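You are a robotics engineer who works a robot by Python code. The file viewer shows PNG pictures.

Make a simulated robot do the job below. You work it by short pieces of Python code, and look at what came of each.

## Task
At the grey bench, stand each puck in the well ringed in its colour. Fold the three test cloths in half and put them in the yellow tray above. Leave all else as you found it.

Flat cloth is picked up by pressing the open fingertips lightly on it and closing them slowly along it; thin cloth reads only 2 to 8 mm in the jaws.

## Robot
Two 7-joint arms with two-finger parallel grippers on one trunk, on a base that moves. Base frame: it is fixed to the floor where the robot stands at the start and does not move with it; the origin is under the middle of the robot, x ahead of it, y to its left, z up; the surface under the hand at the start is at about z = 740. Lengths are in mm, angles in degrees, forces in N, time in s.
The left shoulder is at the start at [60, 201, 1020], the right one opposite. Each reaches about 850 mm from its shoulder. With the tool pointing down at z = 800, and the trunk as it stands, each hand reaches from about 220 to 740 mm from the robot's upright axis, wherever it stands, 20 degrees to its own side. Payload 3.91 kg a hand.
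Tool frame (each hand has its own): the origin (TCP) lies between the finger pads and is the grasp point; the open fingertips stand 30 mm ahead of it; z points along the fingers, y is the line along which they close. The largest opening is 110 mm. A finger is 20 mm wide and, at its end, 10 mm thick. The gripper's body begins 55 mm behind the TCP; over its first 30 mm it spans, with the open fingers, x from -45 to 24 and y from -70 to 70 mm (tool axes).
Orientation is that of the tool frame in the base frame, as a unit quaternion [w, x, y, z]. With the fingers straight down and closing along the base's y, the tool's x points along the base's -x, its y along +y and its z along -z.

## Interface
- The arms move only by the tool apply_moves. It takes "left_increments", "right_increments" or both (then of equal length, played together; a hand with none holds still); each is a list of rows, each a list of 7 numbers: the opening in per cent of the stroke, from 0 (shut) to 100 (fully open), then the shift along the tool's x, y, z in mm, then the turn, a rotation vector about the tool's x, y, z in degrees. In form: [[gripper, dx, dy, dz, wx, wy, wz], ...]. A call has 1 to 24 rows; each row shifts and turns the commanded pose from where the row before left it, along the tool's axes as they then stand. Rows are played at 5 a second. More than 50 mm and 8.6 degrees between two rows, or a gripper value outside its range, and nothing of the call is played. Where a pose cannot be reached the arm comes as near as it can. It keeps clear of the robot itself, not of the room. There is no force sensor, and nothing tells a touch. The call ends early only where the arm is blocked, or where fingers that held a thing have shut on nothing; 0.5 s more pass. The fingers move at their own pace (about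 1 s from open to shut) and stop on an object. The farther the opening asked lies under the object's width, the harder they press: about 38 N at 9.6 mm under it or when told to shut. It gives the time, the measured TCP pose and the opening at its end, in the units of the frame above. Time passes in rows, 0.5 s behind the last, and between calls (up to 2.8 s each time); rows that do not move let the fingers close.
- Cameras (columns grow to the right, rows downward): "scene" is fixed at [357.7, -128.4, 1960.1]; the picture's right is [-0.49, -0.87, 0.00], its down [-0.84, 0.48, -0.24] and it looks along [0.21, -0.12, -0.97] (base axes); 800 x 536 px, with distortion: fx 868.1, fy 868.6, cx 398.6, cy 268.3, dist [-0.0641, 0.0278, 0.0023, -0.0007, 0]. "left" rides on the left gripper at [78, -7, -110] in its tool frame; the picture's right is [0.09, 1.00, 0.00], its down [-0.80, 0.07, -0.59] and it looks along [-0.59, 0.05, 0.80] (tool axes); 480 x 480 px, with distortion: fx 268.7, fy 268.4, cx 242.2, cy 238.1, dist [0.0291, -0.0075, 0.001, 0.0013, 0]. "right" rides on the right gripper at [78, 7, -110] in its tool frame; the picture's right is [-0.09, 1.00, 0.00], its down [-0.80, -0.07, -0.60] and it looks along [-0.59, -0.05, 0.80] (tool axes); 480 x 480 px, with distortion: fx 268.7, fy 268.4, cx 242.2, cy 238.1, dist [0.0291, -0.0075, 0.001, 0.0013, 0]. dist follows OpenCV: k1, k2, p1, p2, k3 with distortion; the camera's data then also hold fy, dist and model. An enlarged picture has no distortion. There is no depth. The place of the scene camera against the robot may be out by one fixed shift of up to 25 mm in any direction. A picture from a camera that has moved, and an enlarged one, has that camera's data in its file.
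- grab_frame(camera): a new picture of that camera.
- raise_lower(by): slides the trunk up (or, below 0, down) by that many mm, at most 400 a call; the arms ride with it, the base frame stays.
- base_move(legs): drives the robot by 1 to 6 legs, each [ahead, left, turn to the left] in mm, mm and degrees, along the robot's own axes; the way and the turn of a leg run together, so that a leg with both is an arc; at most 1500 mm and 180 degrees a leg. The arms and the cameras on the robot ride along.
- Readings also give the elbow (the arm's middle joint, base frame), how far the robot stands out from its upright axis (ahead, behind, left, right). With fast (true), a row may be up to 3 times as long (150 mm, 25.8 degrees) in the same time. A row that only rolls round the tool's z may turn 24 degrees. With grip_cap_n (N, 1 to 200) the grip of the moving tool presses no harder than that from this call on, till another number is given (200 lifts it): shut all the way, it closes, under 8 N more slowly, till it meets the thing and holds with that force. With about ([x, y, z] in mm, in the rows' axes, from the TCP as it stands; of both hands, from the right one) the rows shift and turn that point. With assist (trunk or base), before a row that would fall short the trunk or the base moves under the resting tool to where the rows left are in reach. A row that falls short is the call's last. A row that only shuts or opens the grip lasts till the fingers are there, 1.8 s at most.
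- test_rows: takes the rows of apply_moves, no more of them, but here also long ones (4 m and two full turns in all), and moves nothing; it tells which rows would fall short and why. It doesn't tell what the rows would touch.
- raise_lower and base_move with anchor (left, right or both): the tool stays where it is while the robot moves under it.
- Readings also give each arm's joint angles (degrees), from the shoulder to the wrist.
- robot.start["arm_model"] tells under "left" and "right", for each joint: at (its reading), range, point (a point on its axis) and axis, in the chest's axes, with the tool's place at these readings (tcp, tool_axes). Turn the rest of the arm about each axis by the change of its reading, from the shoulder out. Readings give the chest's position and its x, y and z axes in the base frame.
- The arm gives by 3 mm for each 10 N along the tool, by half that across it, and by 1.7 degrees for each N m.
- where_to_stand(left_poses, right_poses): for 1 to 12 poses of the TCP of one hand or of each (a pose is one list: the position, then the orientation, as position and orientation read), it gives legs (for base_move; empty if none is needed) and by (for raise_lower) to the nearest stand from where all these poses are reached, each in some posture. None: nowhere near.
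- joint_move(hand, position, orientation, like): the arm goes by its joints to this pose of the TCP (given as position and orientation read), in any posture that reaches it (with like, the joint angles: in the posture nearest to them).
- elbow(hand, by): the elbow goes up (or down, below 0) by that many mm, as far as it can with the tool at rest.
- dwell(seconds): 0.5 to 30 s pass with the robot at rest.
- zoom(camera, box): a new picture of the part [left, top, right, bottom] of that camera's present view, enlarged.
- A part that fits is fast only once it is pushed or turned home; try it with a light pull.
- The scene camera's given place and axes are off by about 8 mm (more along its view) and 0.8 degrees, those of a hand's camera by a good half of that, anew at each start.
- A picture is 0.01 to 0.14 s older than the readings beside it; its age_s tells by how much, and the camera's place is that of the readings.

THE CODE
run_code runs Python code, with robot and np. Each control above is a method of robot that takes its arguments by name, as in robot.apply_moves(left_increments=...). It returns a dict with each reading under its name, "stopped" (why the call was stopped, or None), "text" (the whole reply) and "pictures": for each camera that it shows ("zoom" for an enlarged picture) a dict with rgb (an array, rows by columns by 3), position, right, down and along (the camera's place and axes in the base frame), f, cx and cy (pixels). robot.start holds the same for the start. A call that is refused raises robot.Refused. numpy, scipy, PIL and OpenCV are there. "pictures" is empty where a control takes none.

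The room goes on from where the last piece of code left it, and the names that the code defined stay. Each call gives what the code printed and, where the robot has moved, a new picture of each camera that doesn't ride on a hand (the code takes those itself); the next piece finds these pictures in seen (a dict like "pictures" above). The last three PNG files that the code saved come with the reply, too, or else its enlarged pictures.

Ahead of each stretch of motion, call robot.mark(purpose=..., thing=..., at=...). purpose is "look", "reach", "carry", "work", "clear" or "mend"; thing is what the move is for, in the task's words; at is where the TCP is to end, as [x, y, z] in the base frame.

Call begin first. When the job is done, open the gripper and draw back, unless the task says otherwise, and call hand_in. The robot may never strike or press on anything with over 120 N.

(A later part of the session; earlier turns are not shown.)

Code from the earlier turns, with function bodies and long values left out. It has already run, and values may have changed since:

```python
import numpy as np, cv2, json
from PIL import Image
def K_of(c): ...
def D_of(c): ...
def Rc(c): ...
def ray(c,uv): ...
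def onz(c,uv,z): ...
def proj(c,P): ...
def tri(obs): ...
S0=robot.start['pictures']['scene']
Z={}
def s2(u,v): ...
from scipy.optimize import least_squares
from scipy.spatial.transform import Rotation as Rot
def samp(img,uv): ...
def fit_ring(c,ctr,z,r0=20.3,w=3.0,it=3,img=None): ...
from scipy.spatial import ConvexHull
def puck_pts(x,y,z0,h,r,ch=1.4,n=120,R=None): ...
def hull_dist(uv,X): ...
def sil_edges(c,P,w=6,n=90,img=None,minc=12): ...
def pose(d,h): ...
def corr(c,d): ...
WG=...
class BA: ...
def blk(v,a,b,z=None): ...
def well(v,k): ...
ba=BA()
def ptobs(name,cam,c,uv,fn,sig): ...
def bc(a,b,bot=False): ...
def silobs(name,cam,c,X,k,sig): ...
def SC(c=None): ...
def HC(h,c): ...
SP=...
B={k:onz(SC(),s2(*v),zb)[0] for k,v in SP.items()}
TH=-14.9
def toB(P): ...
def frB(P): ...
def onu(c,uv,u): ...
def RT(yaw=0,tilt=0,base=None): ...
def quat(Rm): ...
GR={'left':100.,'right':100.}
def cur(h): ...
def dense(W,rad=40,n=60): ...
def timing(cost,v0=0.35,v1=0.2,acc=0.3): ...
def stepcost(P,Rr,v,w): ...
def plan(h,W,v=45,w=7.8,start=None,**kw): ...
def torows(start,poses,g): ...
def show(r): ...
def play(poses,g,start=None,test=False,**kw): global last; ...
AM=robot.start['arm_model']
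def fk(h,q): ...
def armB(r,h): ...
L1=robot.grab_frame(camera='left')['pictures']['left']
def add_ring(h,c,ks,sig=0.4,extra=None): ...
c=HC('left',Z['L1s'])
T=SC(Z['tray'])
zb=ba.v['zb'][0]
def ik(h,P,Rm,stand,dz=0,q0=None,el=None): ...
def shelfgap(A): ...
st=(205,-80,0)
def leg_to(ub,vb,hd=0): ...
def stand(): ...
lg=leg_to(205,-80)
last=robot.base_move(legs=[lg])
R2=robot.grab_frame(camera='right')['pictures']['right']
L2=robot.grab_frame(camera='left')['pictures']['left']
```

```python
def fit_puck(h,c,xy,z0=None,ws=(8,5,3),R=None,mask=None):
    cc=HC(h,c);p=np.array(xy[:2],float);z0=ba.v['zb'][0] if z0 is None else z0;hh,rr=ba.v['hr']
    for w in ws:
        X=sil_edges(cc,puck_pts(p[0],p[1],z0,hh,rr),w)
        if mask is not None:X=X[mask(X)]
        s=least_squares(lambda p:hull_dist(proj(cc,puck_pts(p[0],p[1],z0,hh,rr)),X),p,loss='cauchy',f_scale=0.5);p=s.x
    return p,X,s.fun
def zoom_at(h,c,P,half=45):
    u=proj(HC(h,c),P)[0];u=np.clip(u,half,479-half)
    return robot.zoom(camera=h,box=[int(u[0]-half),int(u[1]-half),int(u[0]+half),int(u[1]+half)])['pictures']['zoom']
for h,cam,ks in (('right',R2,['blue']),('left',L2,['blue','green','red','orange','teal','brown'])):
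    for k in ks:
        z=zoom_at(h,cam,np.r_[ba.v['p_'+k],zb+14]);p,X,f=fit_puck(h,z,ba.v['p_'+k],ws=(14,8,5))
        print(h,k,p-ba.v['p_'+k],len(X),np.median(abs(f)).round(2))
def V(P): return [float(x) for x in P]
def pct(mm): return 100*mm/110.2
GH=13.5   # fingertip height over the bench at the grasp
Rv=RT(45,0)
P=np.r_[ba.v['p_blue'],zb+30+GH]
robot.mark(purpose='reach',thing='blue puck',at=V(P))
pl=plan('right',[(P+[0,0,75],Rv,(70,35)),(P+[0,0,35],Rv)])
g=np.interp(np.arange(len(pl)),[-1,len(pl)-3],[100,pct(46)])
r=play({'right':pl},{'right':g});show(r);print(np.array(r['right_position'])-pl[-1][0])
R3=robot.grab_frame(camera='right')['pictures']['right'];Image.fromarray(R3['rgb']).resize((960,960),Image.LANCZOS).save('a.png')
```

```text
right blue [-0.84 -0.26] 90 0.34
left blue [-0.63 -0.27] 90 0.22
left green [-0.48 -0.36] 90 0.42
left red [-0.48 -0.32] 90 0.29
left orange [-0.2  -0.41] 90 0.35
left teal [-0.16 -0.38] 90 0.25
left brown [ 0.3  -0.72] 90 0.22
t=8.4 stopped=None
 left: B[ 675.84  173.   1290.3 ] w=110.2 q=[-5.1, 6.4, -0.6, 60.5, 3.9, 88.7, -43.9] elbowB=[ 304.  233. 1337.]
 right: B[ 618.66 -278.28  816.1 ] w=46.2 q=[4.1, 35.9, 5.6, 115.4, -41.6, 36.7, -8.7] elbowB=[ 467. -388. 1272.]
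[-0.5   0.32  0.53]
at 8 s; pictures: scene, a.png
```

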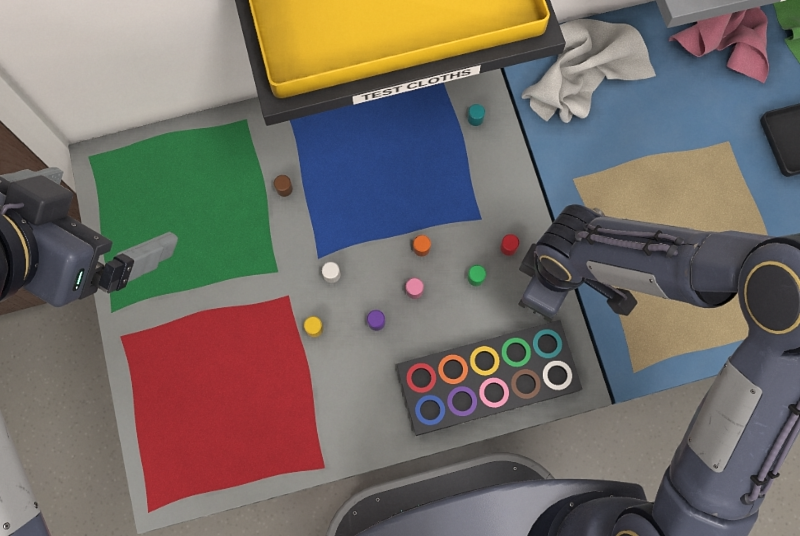

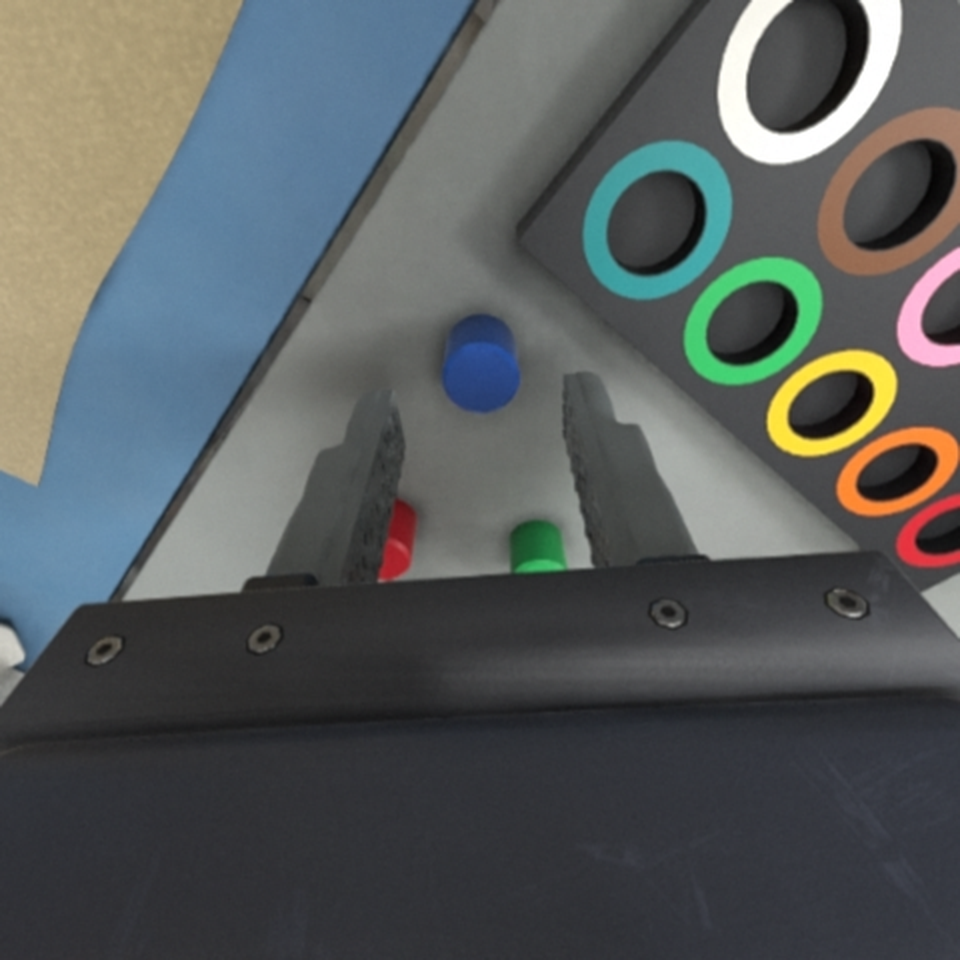

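```python
def add_view(name,h,c,rings=(),pucks=(),solve=True):
    ba.add(name,np.zeros(6),[.4,.4,.4,.06,.06,.06]);cc=HC(h,c)
    for k in rings:
        w=well(ba.v,k);ctr,r,sd,n=fit_ring(cc,w,w[2],r0=20.5)
        print(' ring',k,'d',ctr-w[:2],'r',round(r,2),'sd',round(sd,2),n)
        if n>=45 and sd<0.2:
            uv=proj(cc,[*ctr,w[2]])[0]
            ba.obs.append((name+k,lambda v,k=k,uv=uv:(proj(corr(corr(c,v[h]),v[name]),well(v,k))[0]-uv)/0.2))
    for k in pucks:
        p,X,f=fit_puck(h,c,ba.v['p_'+k],ws=(6,4,3));X=X[abs(f)<0.8][::3];print(' puck',k,p-ba.v['p_'+k],len(X),np.median(abs(f)).round(2))
        ba.obs.append((name+'p'+k,lambda v,k=k,X=X:hull_dist(proj(corr(corr(c,v[h]),v[name]),puck_pts(*v['p_'+k],v['zb'][0],*v['hr'],n=48)),X)/0.5))
    if solve:ba.solve(show=[h,name,'zb','hb','blk','hr']+['p_'+k for k in pucks])
print(ba.v['p_blue'])
add_view('v3','right',R3,['teal','green','yellow','orange','brown','white'],['blue'])
z=robot.zoom(camera='right',box=[285,65,420,200])['pictures']['zoom'];Z['w3']=z
cc=HC('right',z);im=cv2.resize(z['rgb'],None,fx=2,fy=2,interpolation=cv2.INTER_CUBIC)
th=np.linspace(0,2*np.pi,40,endpoint=False)
for k in('teal','green'):
    w=well(ba.v,k)
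    for dd,col in((0,(255,255,0)),(8,(255,0,0)),(10,(0,255,0)),(12,(0,160,255))):
        for u in proj(cc,w+np.c_[14*np.cos(th),14*np.sin(th),-dd+0*th]):cv2.circle(im,(int(round(u[0]*2+.5)),int(round(u[1]*2+.5))),1,col,-1)
Image.fromarray(im).save('a.png')
```

```text
[ 526.8  -428.32]
 ring teal d [-0.4   0.41] r 20.68 sd 0.04 72
 ring green d [-0.3   0.58] r 20.7 sd 0.05 72
 ring yellow d [-0.2   0.69] r 20.79 sd 0.06 72
 ring orange d [-0.12  0.71] r 20.78 sd 0.07 68
 ring brown d [-0.58  0.81] r 20.65 sd 0.31 57
 ring white d [-0.77  0.62] r 20.8 sd 0.4 55
 puck blue [-0.31 -0.28] 28 0.19
right [ 0.95 -2.14  3.48  0.14 -0.08 -0.22] +- [0.32 0.53 0.89 0.12 0.09 0.08]
v3 [-0.09  0.03  0.27  0.    0.01  0.02] +- [0.29 0.29 0.31 0.05 0.05 0.05]
zb [736.99] +- [0.94]
hb [18.39] +- [0.28]
blk [ 467.23 -306.34  -14.54   46.08] +- [0.38 0.21 0.07 0.04]
hr [28.03 12.48] +- [0.24 0.03]
p_blue [ 526.73 -428.55] +- [0.5 0.3]
at 8 s; pictures: a.png
```

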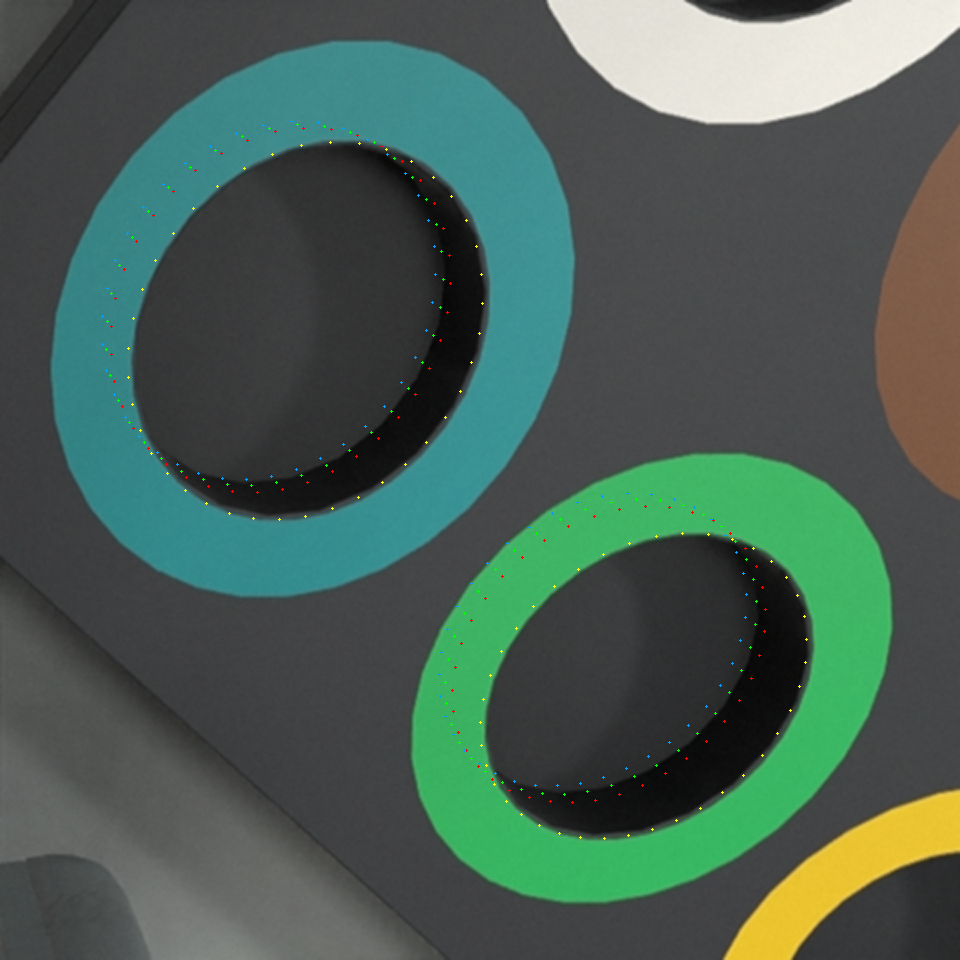

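```python
zb=ba.v['zb'][0];UP=np.array([0,0,1.])
def hold(h,g,n=1,**kw):
    global last
    last=robot.apply_moves(**{h+'_increments':[[float(g),0,0,0,0,0,0]]*n},**kw);GR[h]=g;return last
def grab(h): return robot.grab_frame(camera=h)['pictures'][h]
def save(c,n='a.png',s=2): Image.fromarray(c['rgb']).resize((c['rgb'].shape[1]*s,c['rgb'].shape[0]*s),Image.LANCZOS).save(n)
GP=pct(18.5)
P=np.r_[ba.v['p_blue'],zb+30+GH]
pl=plan('right',[(P,Rv)],v=25);pl2=pl+[pl[-1]]
r=play({'right':pl2},{'right':[pct(46)]*len(pl)+[GP]});print(np.array(r['right_position'])-P,r['right_gripper_width'],r['t'])
Pg=cur('right')[0]
if 20<r['right_gripper_width']<27:
    W=well(ba.v,'blue');Q=np.r_[W[:2],zb+8+30+GH]
    robot.mark(purpose='carry',thing='blue puck',at=V(Q))
    pl=plan('right',[(P+UP*55,Rv,(30,45)),(Q+UP*47,Rv,(45,20)),(Q+UP*17,Rv)])
    r=play({'right':pl},{'right':GP});show(r);print(np.array(r['right_position'])-pl[-1][0])
R4=grab('right');save(R4)
```

```text
[-0.13 -0.55  0.61] 23.8 10.3
t=12.4 stopped=None
 left: B[ 676.14  173.8  1290.1 ] w=110.2 q=[-5.1, 6.5, -0.6, 60.5, 3.9, 88.7, -43.8] elbowB=[ 304.  233. 1337.]
 right: B[505.77 -83.46 804.7 ] w=23.8 q=[-32.6, 47.1, 5.9, 123.7, -44.9, 29.8, 35.6] elbowB=[ 477. -234. 1282.]
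[-0.77  0.66 -0.79]
at 12 s; pictures: scene, a.png
```

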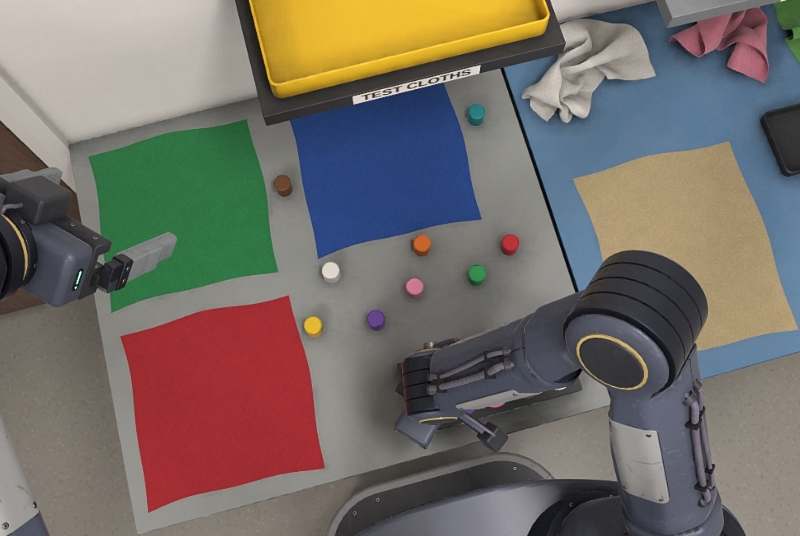

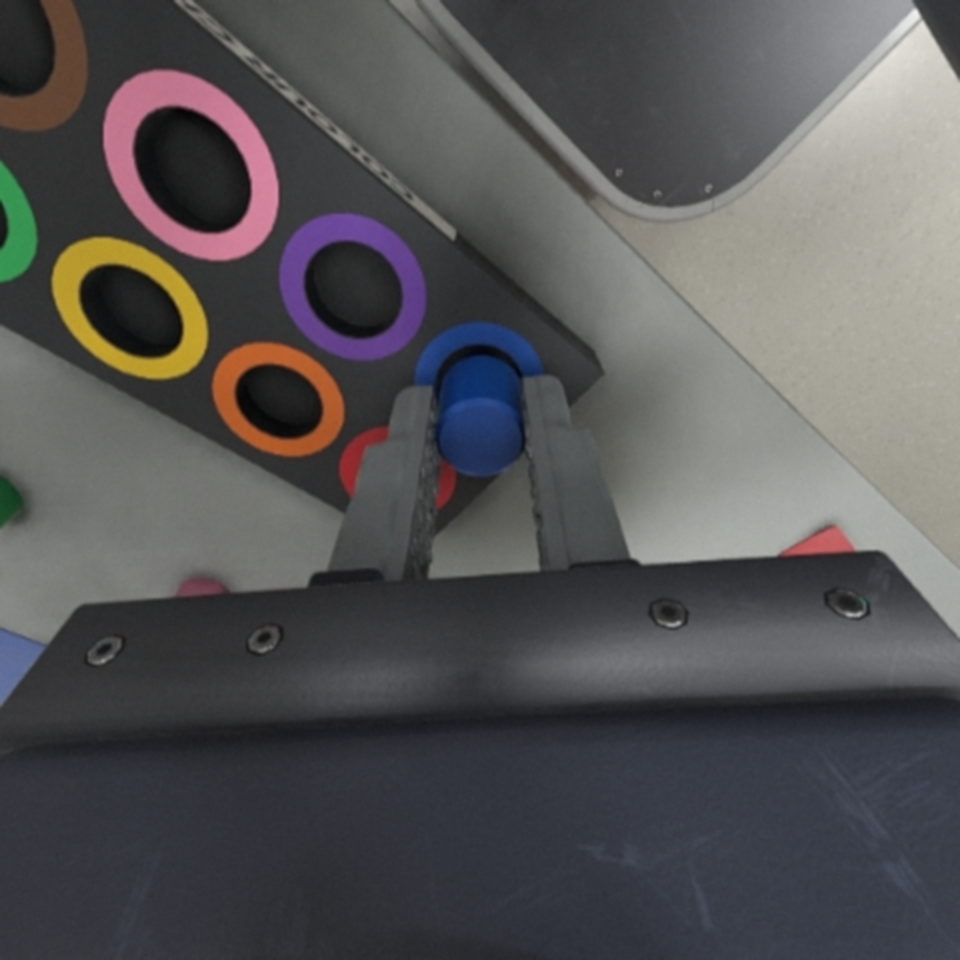

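```python
add_view('v4','right',R4,['pink','purple','yellow','orange'])
def held(h,c,zoff,vis=True,off=(0,0,0)):
    """xy of the held puck, whose bottom is zoff under the TCP"""
    P,Rm=cur(h);p0=P+np.array(off)+[0,0,-zoff]
    z=zoom_at(h,c,p0+UP*16,50);cc=HC(h,z);hh,rr=ba.v['hr']
    ctr=proj(cc,p0+UP*16)[0]
    p,X,f=fit_puck(h,z,p0,z0=p0[2],ws=(14,8,5))
    if vis:
        im=z['rgb'].copy();uv=proj(cc,puck_pts(*p,p0[2],hh,rr));H=ConvexHull(uv)
        cv2.polylines(im,[np.round(uv[H.vertices]*16).astype(np.int32)],True,(255,255,0),1,cv2.LINE_AA,4)
        for x in X:cv2.circle(im,(int(round(x[0])),int(round(x[1]))),1,(255,0,0),-1)
        Image.fromarray(im).resize((720,720),Image.LANCZOS).save('h.png')
    return p,np.median(abs(f))
p,e=held('right',R4,Pg[2]-ba.v['zb'][0]);print('puck',p,e,'tcp',cur('right')[0],'well',well(ba.v,'blue'))
```

```text
ring pink d [ 0.51 -0.41] r 20.65 sd 0.04 72
 ring purple d [ 0.52 -0.29] r 20.61 sd 0.05 72
 ring yellow d [ 0.61 -0.47] r 20.7 sd 0.06 72
 ring orange d [ 0.62 -0.36] r 20.71 sd 0.05 72
right [ 0.96 -2.24  3.47  0.18 -0.08 -0.23] +- [0.28 0.5  0.84 0.1  0.07 0.07]
v4 [ 0.28 -0.23  0.05 -0.01 -0.02 -0.01] +- [0.26 0.27 0.31 0.06 0.05 0.05]
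zb [737.1] +- [0.91]
hb [18.43] +- [0.28]
blk [ 467.28 -306.34  -14.55   46.07] +- [0.37 0.2  0.07 0.04]
hr [28.03 12.48] +- [0.24 0.03]
puck [ 467.93 -210.93] 1.2035399451331728 tcp [ 467.3 -210.7  804.7] well [ 468.13 -211.36  755.53]
at 12 s; pictures: h.png
```

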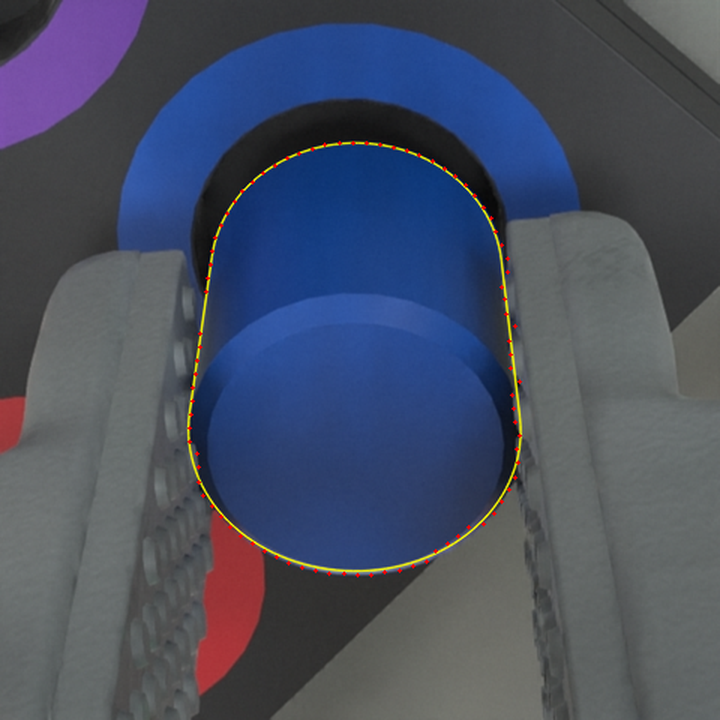

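```python
zb=ba.v['zb'][0];zoff=Pg[2]-zb
P0,Rm=cur('right');Q=np.array([P0[0]+0.7,P0[1]-0.7,zb+8+zoff+0.2])
pl=plan('right',[(np.r_[Q[:2],P0[2]-4],Rv,3),(Q,Rv)],v=10)
r=play({'right':pl},{'right':GP});print(len(pl),np.array(r['right_position'])-Q,r['right_gripper_width'])
c5=grab('right');p,e=held('right',c5,zoff);print('puck',p,e,'tcp',cur('right')[0])
if abs(r['right_position'][2]-Q[2])<1.5:
    robot.mark(purpose='clear',thing='blue puck',at=V(Q+UP*70))
    hold('right',pct(38));print(last['right_gripper_width'])
    last=robot.raise_lower(by=70);show(last)
    save(grab('right'))
```

```text
4 [0.  0.4 0.6] 23.8
puck [ 469.01 -211.04] 0.5528529044814547 tcp [ 468.  -211.   789.9]
37.7
t=15.7 stopped=None
 left: B[ 676.31  173.95 1359.6 ] w=110.2 q=[-4.5, 6.4, 0.0, 60.5, 3.8, 88.7, -43.8] elbowB=[ 304.  233. 1406.]
 right: B[507.2  -83.39 858.9 ] w=37.7 q=[-32.7, 49.8, 4.3, 123.3, -46.9, 27.1, 36.7] elbowB=[ 486. -225. 1343.]
at 16 s; pictures: scene, h.png, a.png
```

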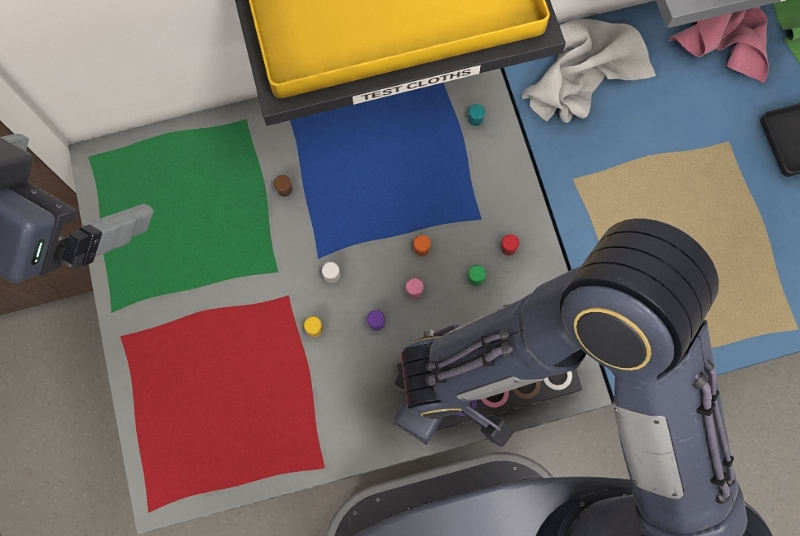

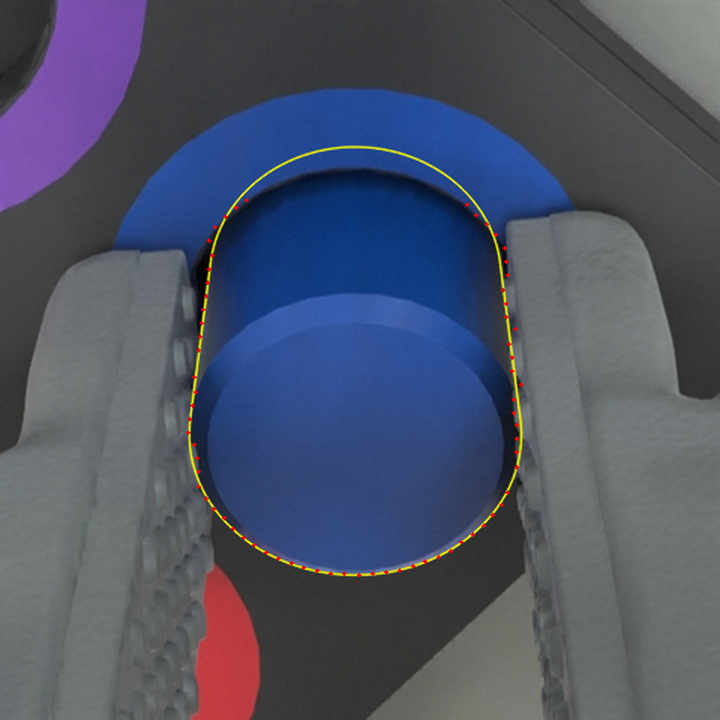

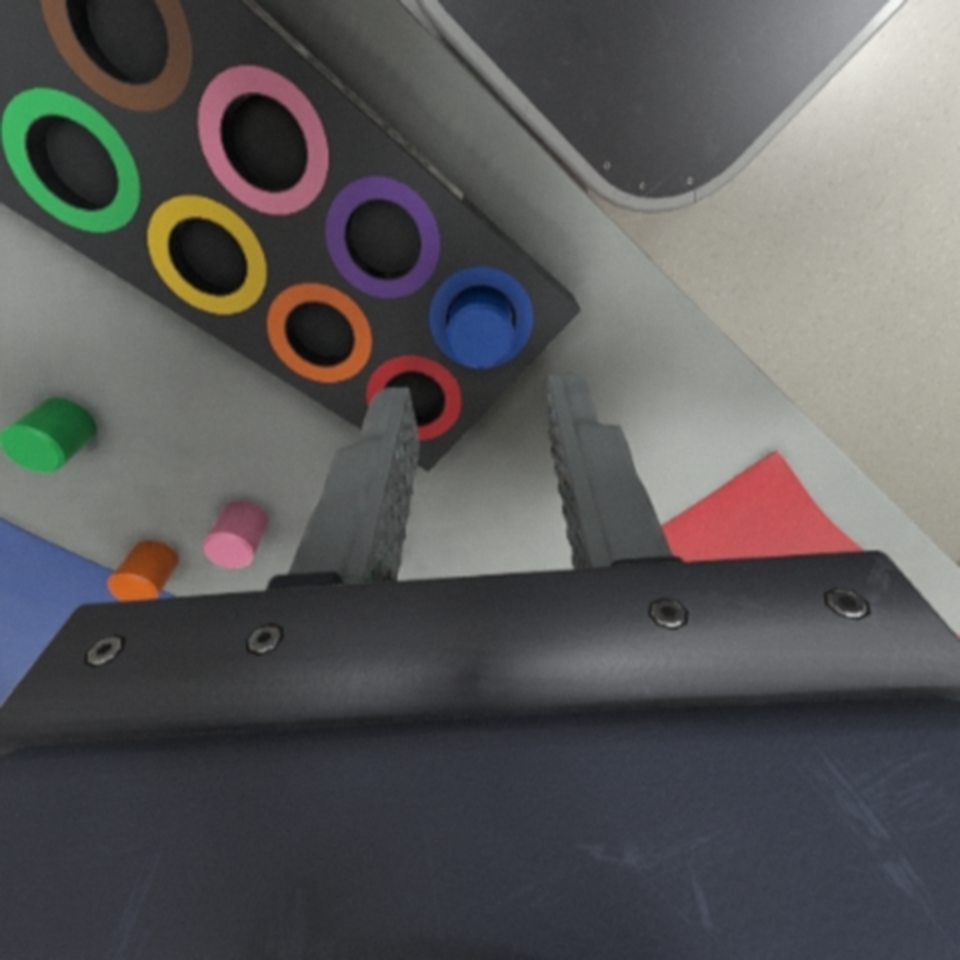

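```python
def tilt_off(yaw,tilt=30):
    """TCP relative to the puck's bottom centre for a tilted grasp"""
    Rm=RT(yaw,tilt);f=RT(yaw,0)@[-1,0,0];tip=4*f+UP*(12.6+9.5*np.sin(np.radians(tilt)))
    return tip-30*Rm[:,2],Rm,f
off,Rt,fw=tilt_off(0)
P=np.r_[ba.v['p_teal'],zb]+off
robot.mark(purpose='reach',thing='teal puck',at=V(P))
pl=plan('right',[(P-fw*150+UP*50,RT(4,27),(120,60)),(P-fw*48+UP*10,Rt)])
g=np.interp(np.arange(len(pl)),[-1,3],[GR['right'],pct(46)])
play({'right':pl},{'right':g},test=True)
r=play({'right':pl},{'right':g});show(r);print(np.array(r['right_position'])-pl[-1][0])
A=armB(r,'right');print(A[[3,5,7]],shelfgap(A))
R6=grab('right');save(R6)
z=zoom_at('right',R6,np.r_[ba.v['p_teal'],zb+14]);p,X,f=fit_puck('right',z,ba.v['p_teal'],ws=(14,8,5));print(p-ba.v['p_teal'],np.median(abs(f)))
```

```text
13 rows: every row is in reach
t=18.7 stopped=None
 left: B[ 676.13  173.07 1360.2 ] w=110.2 q=[-4.6, 6.3, 0.1, 60.6, 3.8, 88.7, -43.8] elbowB=[ 304.  234. 1406.]
 right: B[ 859.92 -269.14  790.9 ] w=46.6 q=[-5.4, 66.7, -14.9, 79.3, -49.0, 6.4, 45.5] elbowB=[ 578. -298. 1225.]
[-0.11 -0.23  0.47]
[[ 578.88 -297.2  1225.55]
 [ 755.72 -269.88  969.94]
 [ 858.73 -268.28  792.71]] 111.6564922964285
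[ 1.02 -1.17] 0.41577947302548357
at 19 s; pictures: scene, a.png
```

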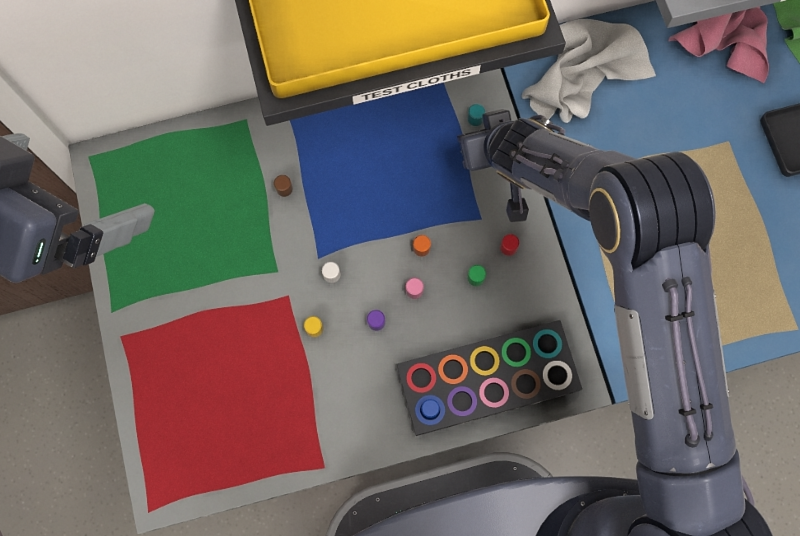

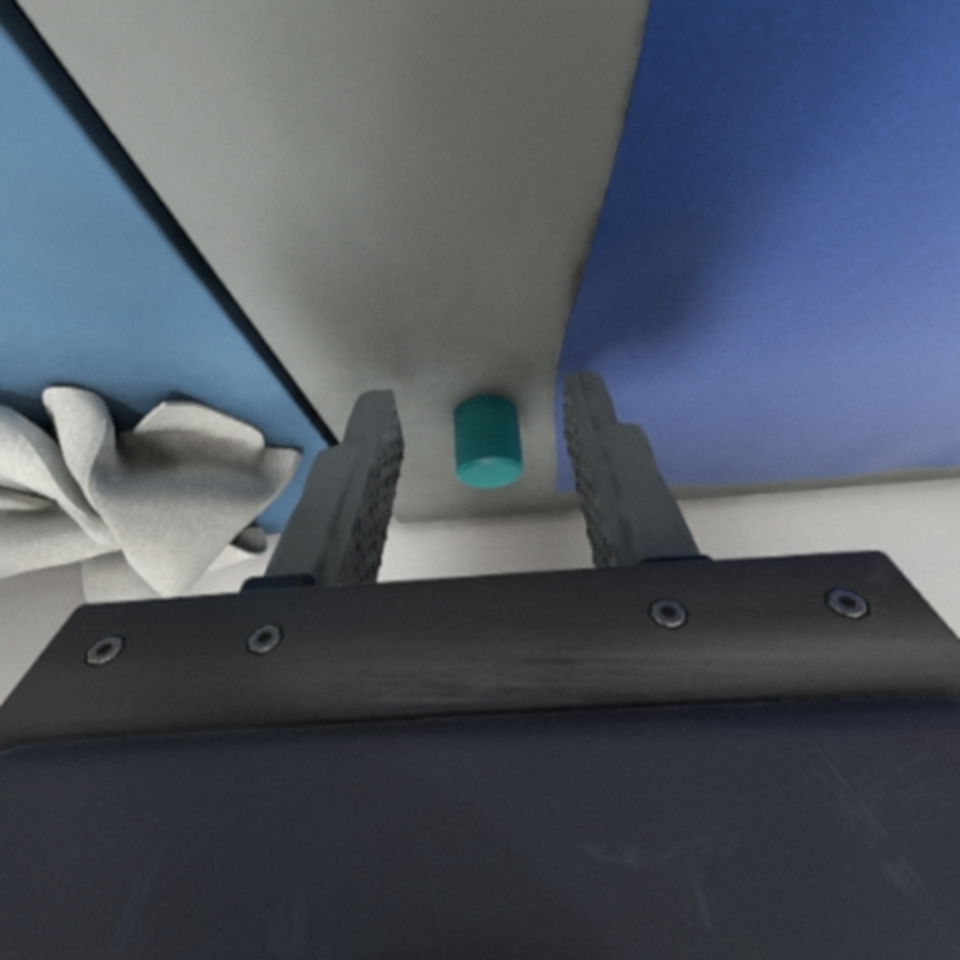

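```python
add_view('v6','right',R6,[],['teal']);zb=ba.v['zb'][0]
P=np.r_[ba.v['p_teal'],zb]+off
pl=plan('right',[(P,Rt)],v=25)
r=play({'right':pl+[pl[-1]]},{'right':[pct(46)]*len(pl)+[GP]});print(np.array(r['right_position'])-P,r['right_gripper_width'],r['t'])
print('gap',shelfgap(armB(r,'right')))
Pg=cur('right')[0];rel=Pg-np.r_[ba.v['p_teal'],zb]
if 20<r['right_gripper_width']<27:
    W=well(ba.v,'teal');Q=np.r_[W[:2],zb+8]+rel
    robot.mark(purpose='carry',thing='teal puck',at=V(Q))
    pl=plan('right',[(P+UP*8-fw*6,Rt,(5,10)),(P+UP*52-fw*140,Rt,50),(Q+UP*44,Rt,(50,18)),(Q+UP*17,Rt)])
    play({'right':pl},{'right':GP},test=True)
    r=play({'right':pl},{'right':GP});show(r);print(np.array(r['right_position'])-pl[-1][0])
R7=grab('right');save(R7)
p,e=held('right',R7,rel[2],off=np.r_[-rel[:2],0]);print('puck',p,e,'expected',cur('right')[0]-rel,'well',well(ba.v,'teal'))
```

```text
puck teal [ 0.47 -1.26] 28 0.2
right [ 1.02 -2.05  3.06  0.13 -0.06 -0.27] +- [0.27 0.49 0.64 0.09 0.07 0.06]
v6 [ 0.22  0.05 -0.12  0.   -0.02 -0.01] +- [0.35 0.33 0.39 0.06 0.06 0.06]
zb [737.33] +- [0.68]
hb [18.48] +- [0.26]
blk [ 467.09 -306.4   -14.6    46.08] +- [0.3  0.19 0.05 0.04]
hr [28.1  12.46] +- [0.19 0.03]
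p_teal [ 818.94 -496.9 ] +- [0.63 0.44]
[-0.11 -0.23 -0.56] 23.8 20.8
gap 87.42609588820294
12 rows: right hand would fall short: row 11, 12 (row 11: the arm would meet the robot's body; short by 6.0 mm and 0.0 degrees; the last pose is in reach with the trunk moved by 50.0 mm; with assist the robot looks for a place from which the rows are in reach)
t=23.4 stopped=None
 left: B[ 676.49  173.69 1360.  ] w=110.2 q=[-4.6, 6.5, 0.0, 60.4, 3.8, 88.7, -43.8] elbowB=[ 305.  233. 1406.]
 right: B[ 546.4  -267.29  819.8 ] w=23.8 q=[-44.4, 74.5, -49.3, 145.0, -19.1, -52.0, 43.9] elbowB=[ 501.  -97. 1253.]
[ 3.89 -0.01 14.7 ]
puck [ 469.59 -401.78] 0.55083896791092 expected [ 470.04 -401.4   777.03] well [ 466.15 -401.39  755.82]
at 23 s; pictures: scene, a.png, h.png
```

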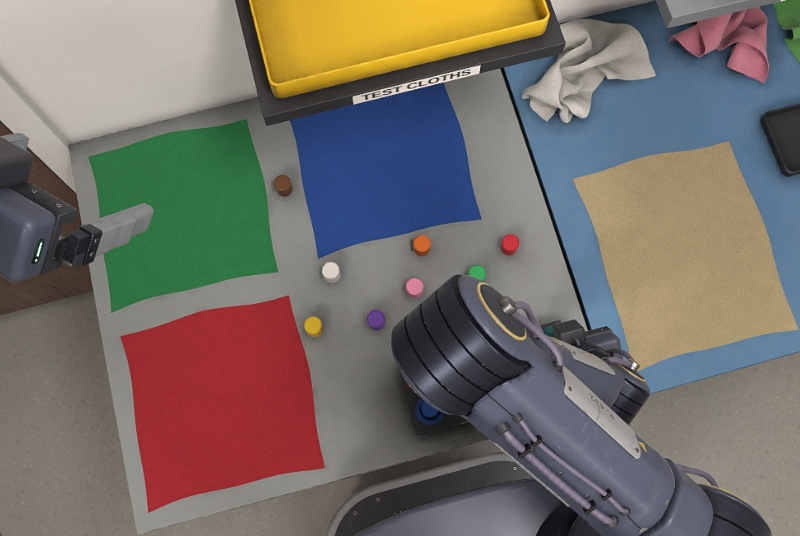

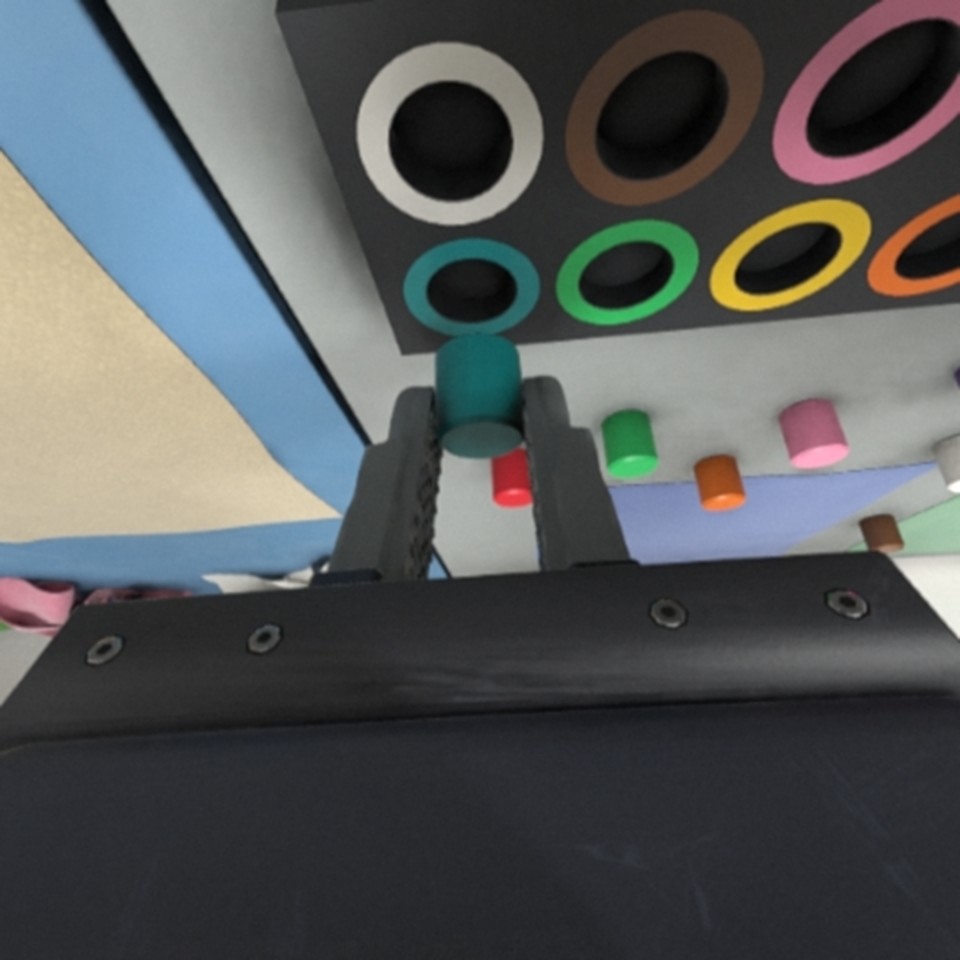

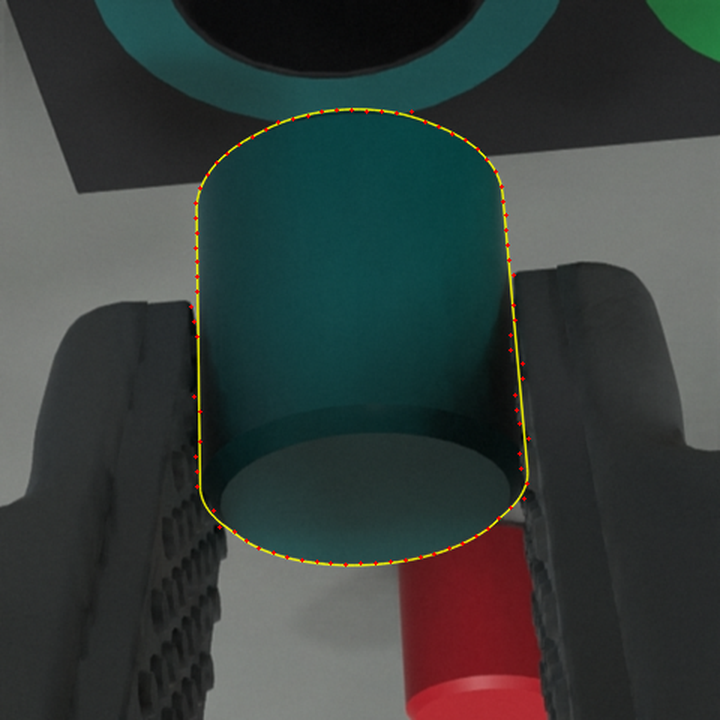

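```python
print(last['text'][:600])
add_view('v7','right',R7,['white','brown','green','yellow','teal'],['green','pink','orange'])
zb=ba.v['zb'][0];W=well(ba.v,'teal');P0,R0_=cur('right')
relT=R0_.T@(P0-np.r_[p,P0[2]-rel[2]])   # TCP from puck bottom, tool axes
for ya in(0,25,45,60,-30,-45):
    Rn=RT(ya,30);Q=np.r_[W[:2],zb+8]+Rn@relT
    pl=plan('right',[(Q+UP*19,Rn,3),(Q,Rn)]);print(ya,end=' ');play({'right':pl},{'right':GP},test=True)
```

```text
t: 23.4
left_position: [698.4, -6.1, 1360.0]
left_orientation: [0.26, 0.472, 0.829, -0.15]
left_gripper_width: 110.2
left_joint angles: [-4.6, 6.5, 0.0, 60.4, 3.8, 88.7, -43.8]
left_elbow: [355.0, 147.0, 1406.0]
right_position: [459.3, -398.8, 819.8]
right_orientation: [0.254, 0.124, 0.959, -0.034]
right_gripper_width: 23.8
right_joint angles: [-44.4, 74.5, -49.3, 145.0, -19.1, -52.0, 43.9]
right_elbow: [459.0, -223.0, 1253.0]
right hand out of reach, approached as far as the arm can: row 11 (row 11: the arm would meet the robot's body; short by 6.0 mm and 0.0 degrees)
right joints allow a tur
 ring white d [ 0.25 -0.08] r 20.61 sd 0.04 72
 ring brown d [0.22 0.02] r 20.49 sd 0.06 65
 ring green d [ 0.01 -0.1 ] r 20.55 sd 0.06 64
 ring yellow d [-0.04 -0.15] r 20.57 sd 0.05 72
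 ring teal d [-0.02 -0.07] r 20.53 sd 0.1 63
 puck green [-1.01 -0.38] 24 0.41
 puck pink [-1.46 -0.74] 29 0.22
 puck orange [-1.94 -0.56] 28 0.38
right [ 0.86 -2.18  2.93  0.21 -0.1  -0.29] +- [0.22 0.42 0.49 0.06 0.05 0.06]
v7 [ 0.02  0.11 -0.23  0.05 -0.04 -0.02] +- [0.23 0.28 0.29 0.05 0.05 0.05]
zb [737.44] +- [0.57]
hb [18.69] +- [0.19]
blk [ 467.2  -306.33  -14.6    46.07] +- [0.28 0.18 0.05 0.04]
hr [28.05 12.45] +- [0.14 0.03]
p_green [ 601.75 -366.7 ] +- [0.35 0.24]
p_pink [ 629.51 -279.46] +- [0.34 0.24]
p_orange [ 679.64 -320.63] +- [0.38 0.27]
0 3 rows: right hand would fall short: row 1, 2, 3 (row 1: the arm would meet the robot's body; short by 9.0 mm and 0.0 degrees; the last pose is in reach with the trunk moved by 50.0 mm; with assist the robot looks for a place from which the rows are in reach)
25 7 rows: every row is in reach
45 9 rows: every row is in reach
60 11 rows: every row is in reach
-30 7 rows: every row is in reach
-45 9 rows: every row is in reach
at 23 s; pictures: scene
```

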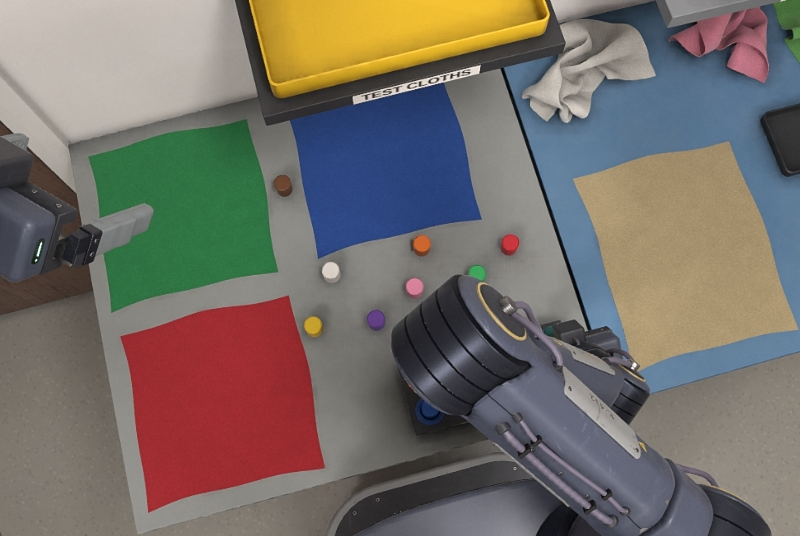

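```python
def ok_rows(poses,g,start=None):
    rows={h:torows((start or {}).get(h) or cur(h),poses[h],g[h]) for h in poses}
    t=robot.test_rows(**{h+'_increments':rows[h][:24] for h in rows})['text']
    if 'every row is in reach' not in t: raise RuntimeError(t)
def go(h,W,g,**kw):
    pl=plan(h,W,**kw);gg=g(len(pl)) if callable(g) else g
    ok_rows({h:pl},{h:gg});r=play({h:pl},{h:gg});e=np.array(r[h+'_position'])-pl[-1][0]
    if r['stopped'] or np.linalg.norm(e)>3: show(r);raise RuntimeError('off '+str(e)+r['text'][-400:])
    return r
def well_here(h,c,k):
    """place of well k as this picture sees it (from rings that fit cleanly)"""
    cc=HC(h,c);ds=[];ws=[];w0=well(ba.v,k)
    for j in WG:
        w=well(ba.v,j);u=proj(cc,w)[0]
        if not(25<u[0]<455 and 25<u[1]<265):continue
        try:ctr,r,sd,n=fit_ring(cc,w,w[2],r0=20.5)
        except Exception:continue
        if n>=50 and sd<0.13 and abs(r-20.55)<0.35:ds.append(ctr-w[:2]);ws.append(1/(40+np.linalg.norm(w-w0))**2)
    d=np.average(ds,0,ws) if ds else np.zeros(2)
    return w0[:2]+d,d,len(ds)
def seat(k,rel,Rn,h='right'):
    """at 17 mm over the seat: compare puck and well, then lower"""
    c=grab(h);P0,_=cur(h);p,e=held(h,c,rel[2],off=np.r_[-rel[:2],0]);w,d,n=well_here(h,c,k)
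    ex=(P0-rel)[:2];print(k,'puck-expected',p-ex,'fit',round(e,2),'| well seen',d,n,'| to correct',w-p)
    if np.linalg.norm(p-ex)>2.0 or np.linalg.norm(w-p)>3.5: save(c);raise RuntimeError('check')
    Q=np.r_[P0[:2]+w-p,ba.v['zb'][0]+8.2+rel[2]]
    r=go(h,[(np.r_[Q[:2],P0[2]-4],Rn,3),(Q,Rn)],GP,v=10);dz=r[h+'_position'][2]-Q[2]
    print('  seated, off',np.array(r[h+'_position'])-Q,r[h+'_gripper_width'])
    if dz>1.5: save(grab(h));raise RuntimeError('high')
    return Q
Rn=RT(45,30);rel=Rn@relT;Q=np.r_[W[:2],zb+8]+rel
robot.mark(purpose='carry',thing='teal puck',at=V(Q))
r=go('right',[(Q+UP*18,Rn)],GP);show(r)
Q=seat('teal',rel,Rn)
save(grab('right'))
```

```text
t=25.7 stopped=None
 left: B[ 676.15  173.39 1360.2 ] w=110.2 q=[-4.6, 6.4, 0.1, 60.5, 3.8, 88.7, -43.8] elbowB=[ 304.  233. 1406.]
 right: B[ 545.94 -275.28  806.3 ] w=23.8 q=[-31.0, 80.6, -63.3, 137.4, -56.1, -74.2, 17.3] elbowB=[ 554. -138. 1201.]
teal puck-expected [ 0.05 -0.62] fit 0.56 | well seen [ 0.11 -0.03] 5 | to correct [-0.02  0.33]
  seated, off [ 0.72  0.17 -0.05] 23.8
at 27 s; pictures: scene, h.png, a.png
```

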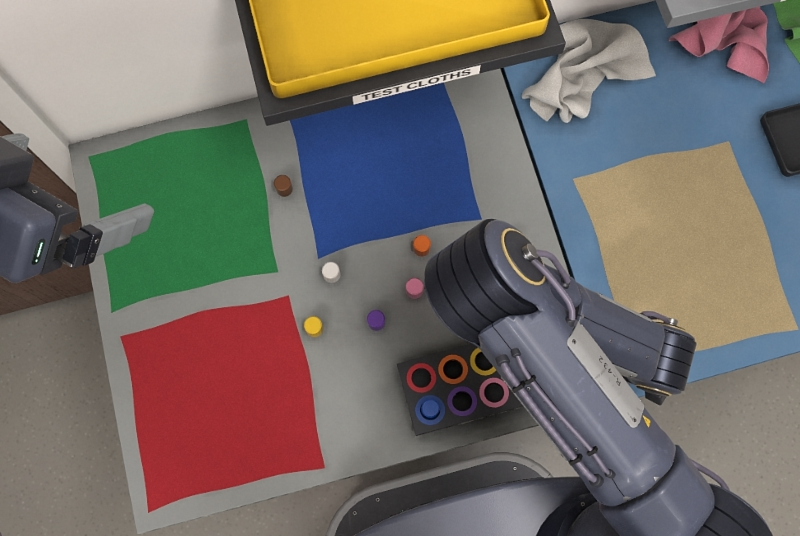

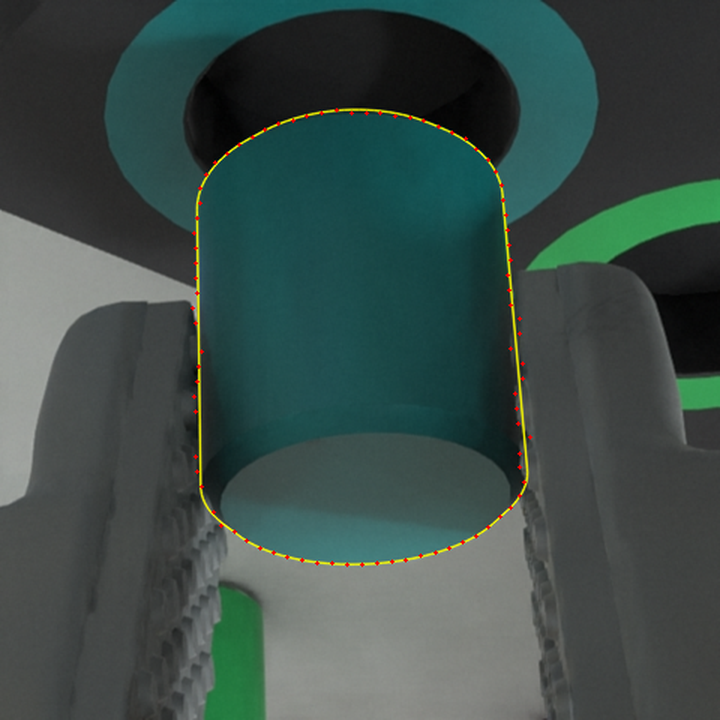

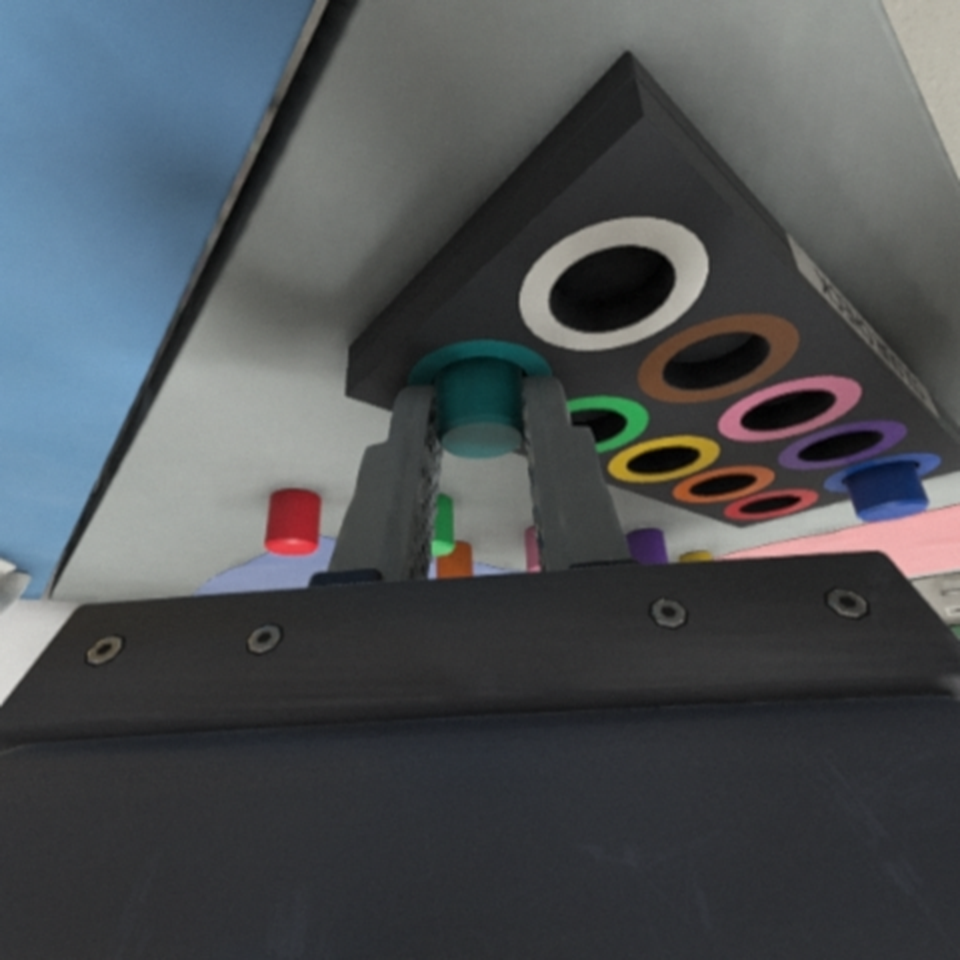

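```python
def release(k,h='right',mm=37):
    robot.mark(purpose='clear',thing=k+' puck',at=V(cur(h)[0]+UP*40));hold(h,pct(mm))
def test_long(h,W,g=50):
    t=robot.test_rows(**{h+'_increments':torows(cur(h),[(w[0],w[1]) for w in W],g)})['text'];return t
off,Rt,fw=tilt_off(45)
P=np.r_[ba.v['p_brown'],zb]+off;P0,R0_=cur('right');Wb=well(ba.v,'brown')
Wp=[(P0+UP*48,R0_,(28,45)),(P-fw*140+UP*50,Rt,(90,60)),(P-fw*48+UP*10,Rt)]
for ya in(70,90,110):
    o2,R2_,f2=tilt_off(ya);Q=np.r_[Wb[:2],zb+8]+o2
    print(ya,test_long('right',Wp+[(P,Rt),(P-fw*140+UP*50,Rt),(Q+UP*44,R2_),(Q,R2_)]))
release('teal')
robot.mark(purpose='reach',thing='brown puck',at=V(P))
r=go('right',Wp,lambda n:np.interp(np.arange(n),[2,6],[GR['right'],pct(46)]));show(r)
A=armB(r,'right');print(A[[3,5,7]],shelfgap(A))
R8=grab('right');save(R8)
add_view('v8','right',R8,[],['brown'])
```

```text
70 every row is in reach
90 every row is in reach
110 every row is in reach
t=31.0 stopped=None
 left: B[ 676.09  174.   1360.1 ] w=110.2 q=[-4.6, 6.3, 0.1, 60.6, 3.7, 88.7, -43.7] elbowB=[ 304.  234. 1407.]
 right: B[839.96  -0.85 790.7 ] w=45.6 q=[-43.7, 93.6, -56.8, 64.0, -89.7, -40.1, 105.5] elbowB=[ 512.  -54. 1150.]
[[ 512.38  -52.04 1149.82]
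 [ 766.28  -72.73  969.66]
 [ 838.93   -0.7   792.01]] 107.3807061121227
 puck brown [ 0.53 -0.4 ] 30 0.25
right [ 0.9  -2.08  2.83  0.2  -0.09 -0.31] +- [0.22 0.42 0.46 0.06 0.05 0.05]
v8 [ 0.26 -0.06 -0.16 -0.01 -0.02 -0.01] +- [0.3  0.28 0.38 0.06 0.06 0.06]
zb [737.54] +- [0.52]
hb [18.69] +- [0.18]
blk [ 467.23 -306.35  -14.62   46.07] +- [0.27 0.17 0.04 0.04]
hr [28.   12.46] +- [0.13 0.03]
p_brown [ 863.24 -188.5 ] +- [0.47 0.32]
at 31 s; pictures: scene, a.png
```

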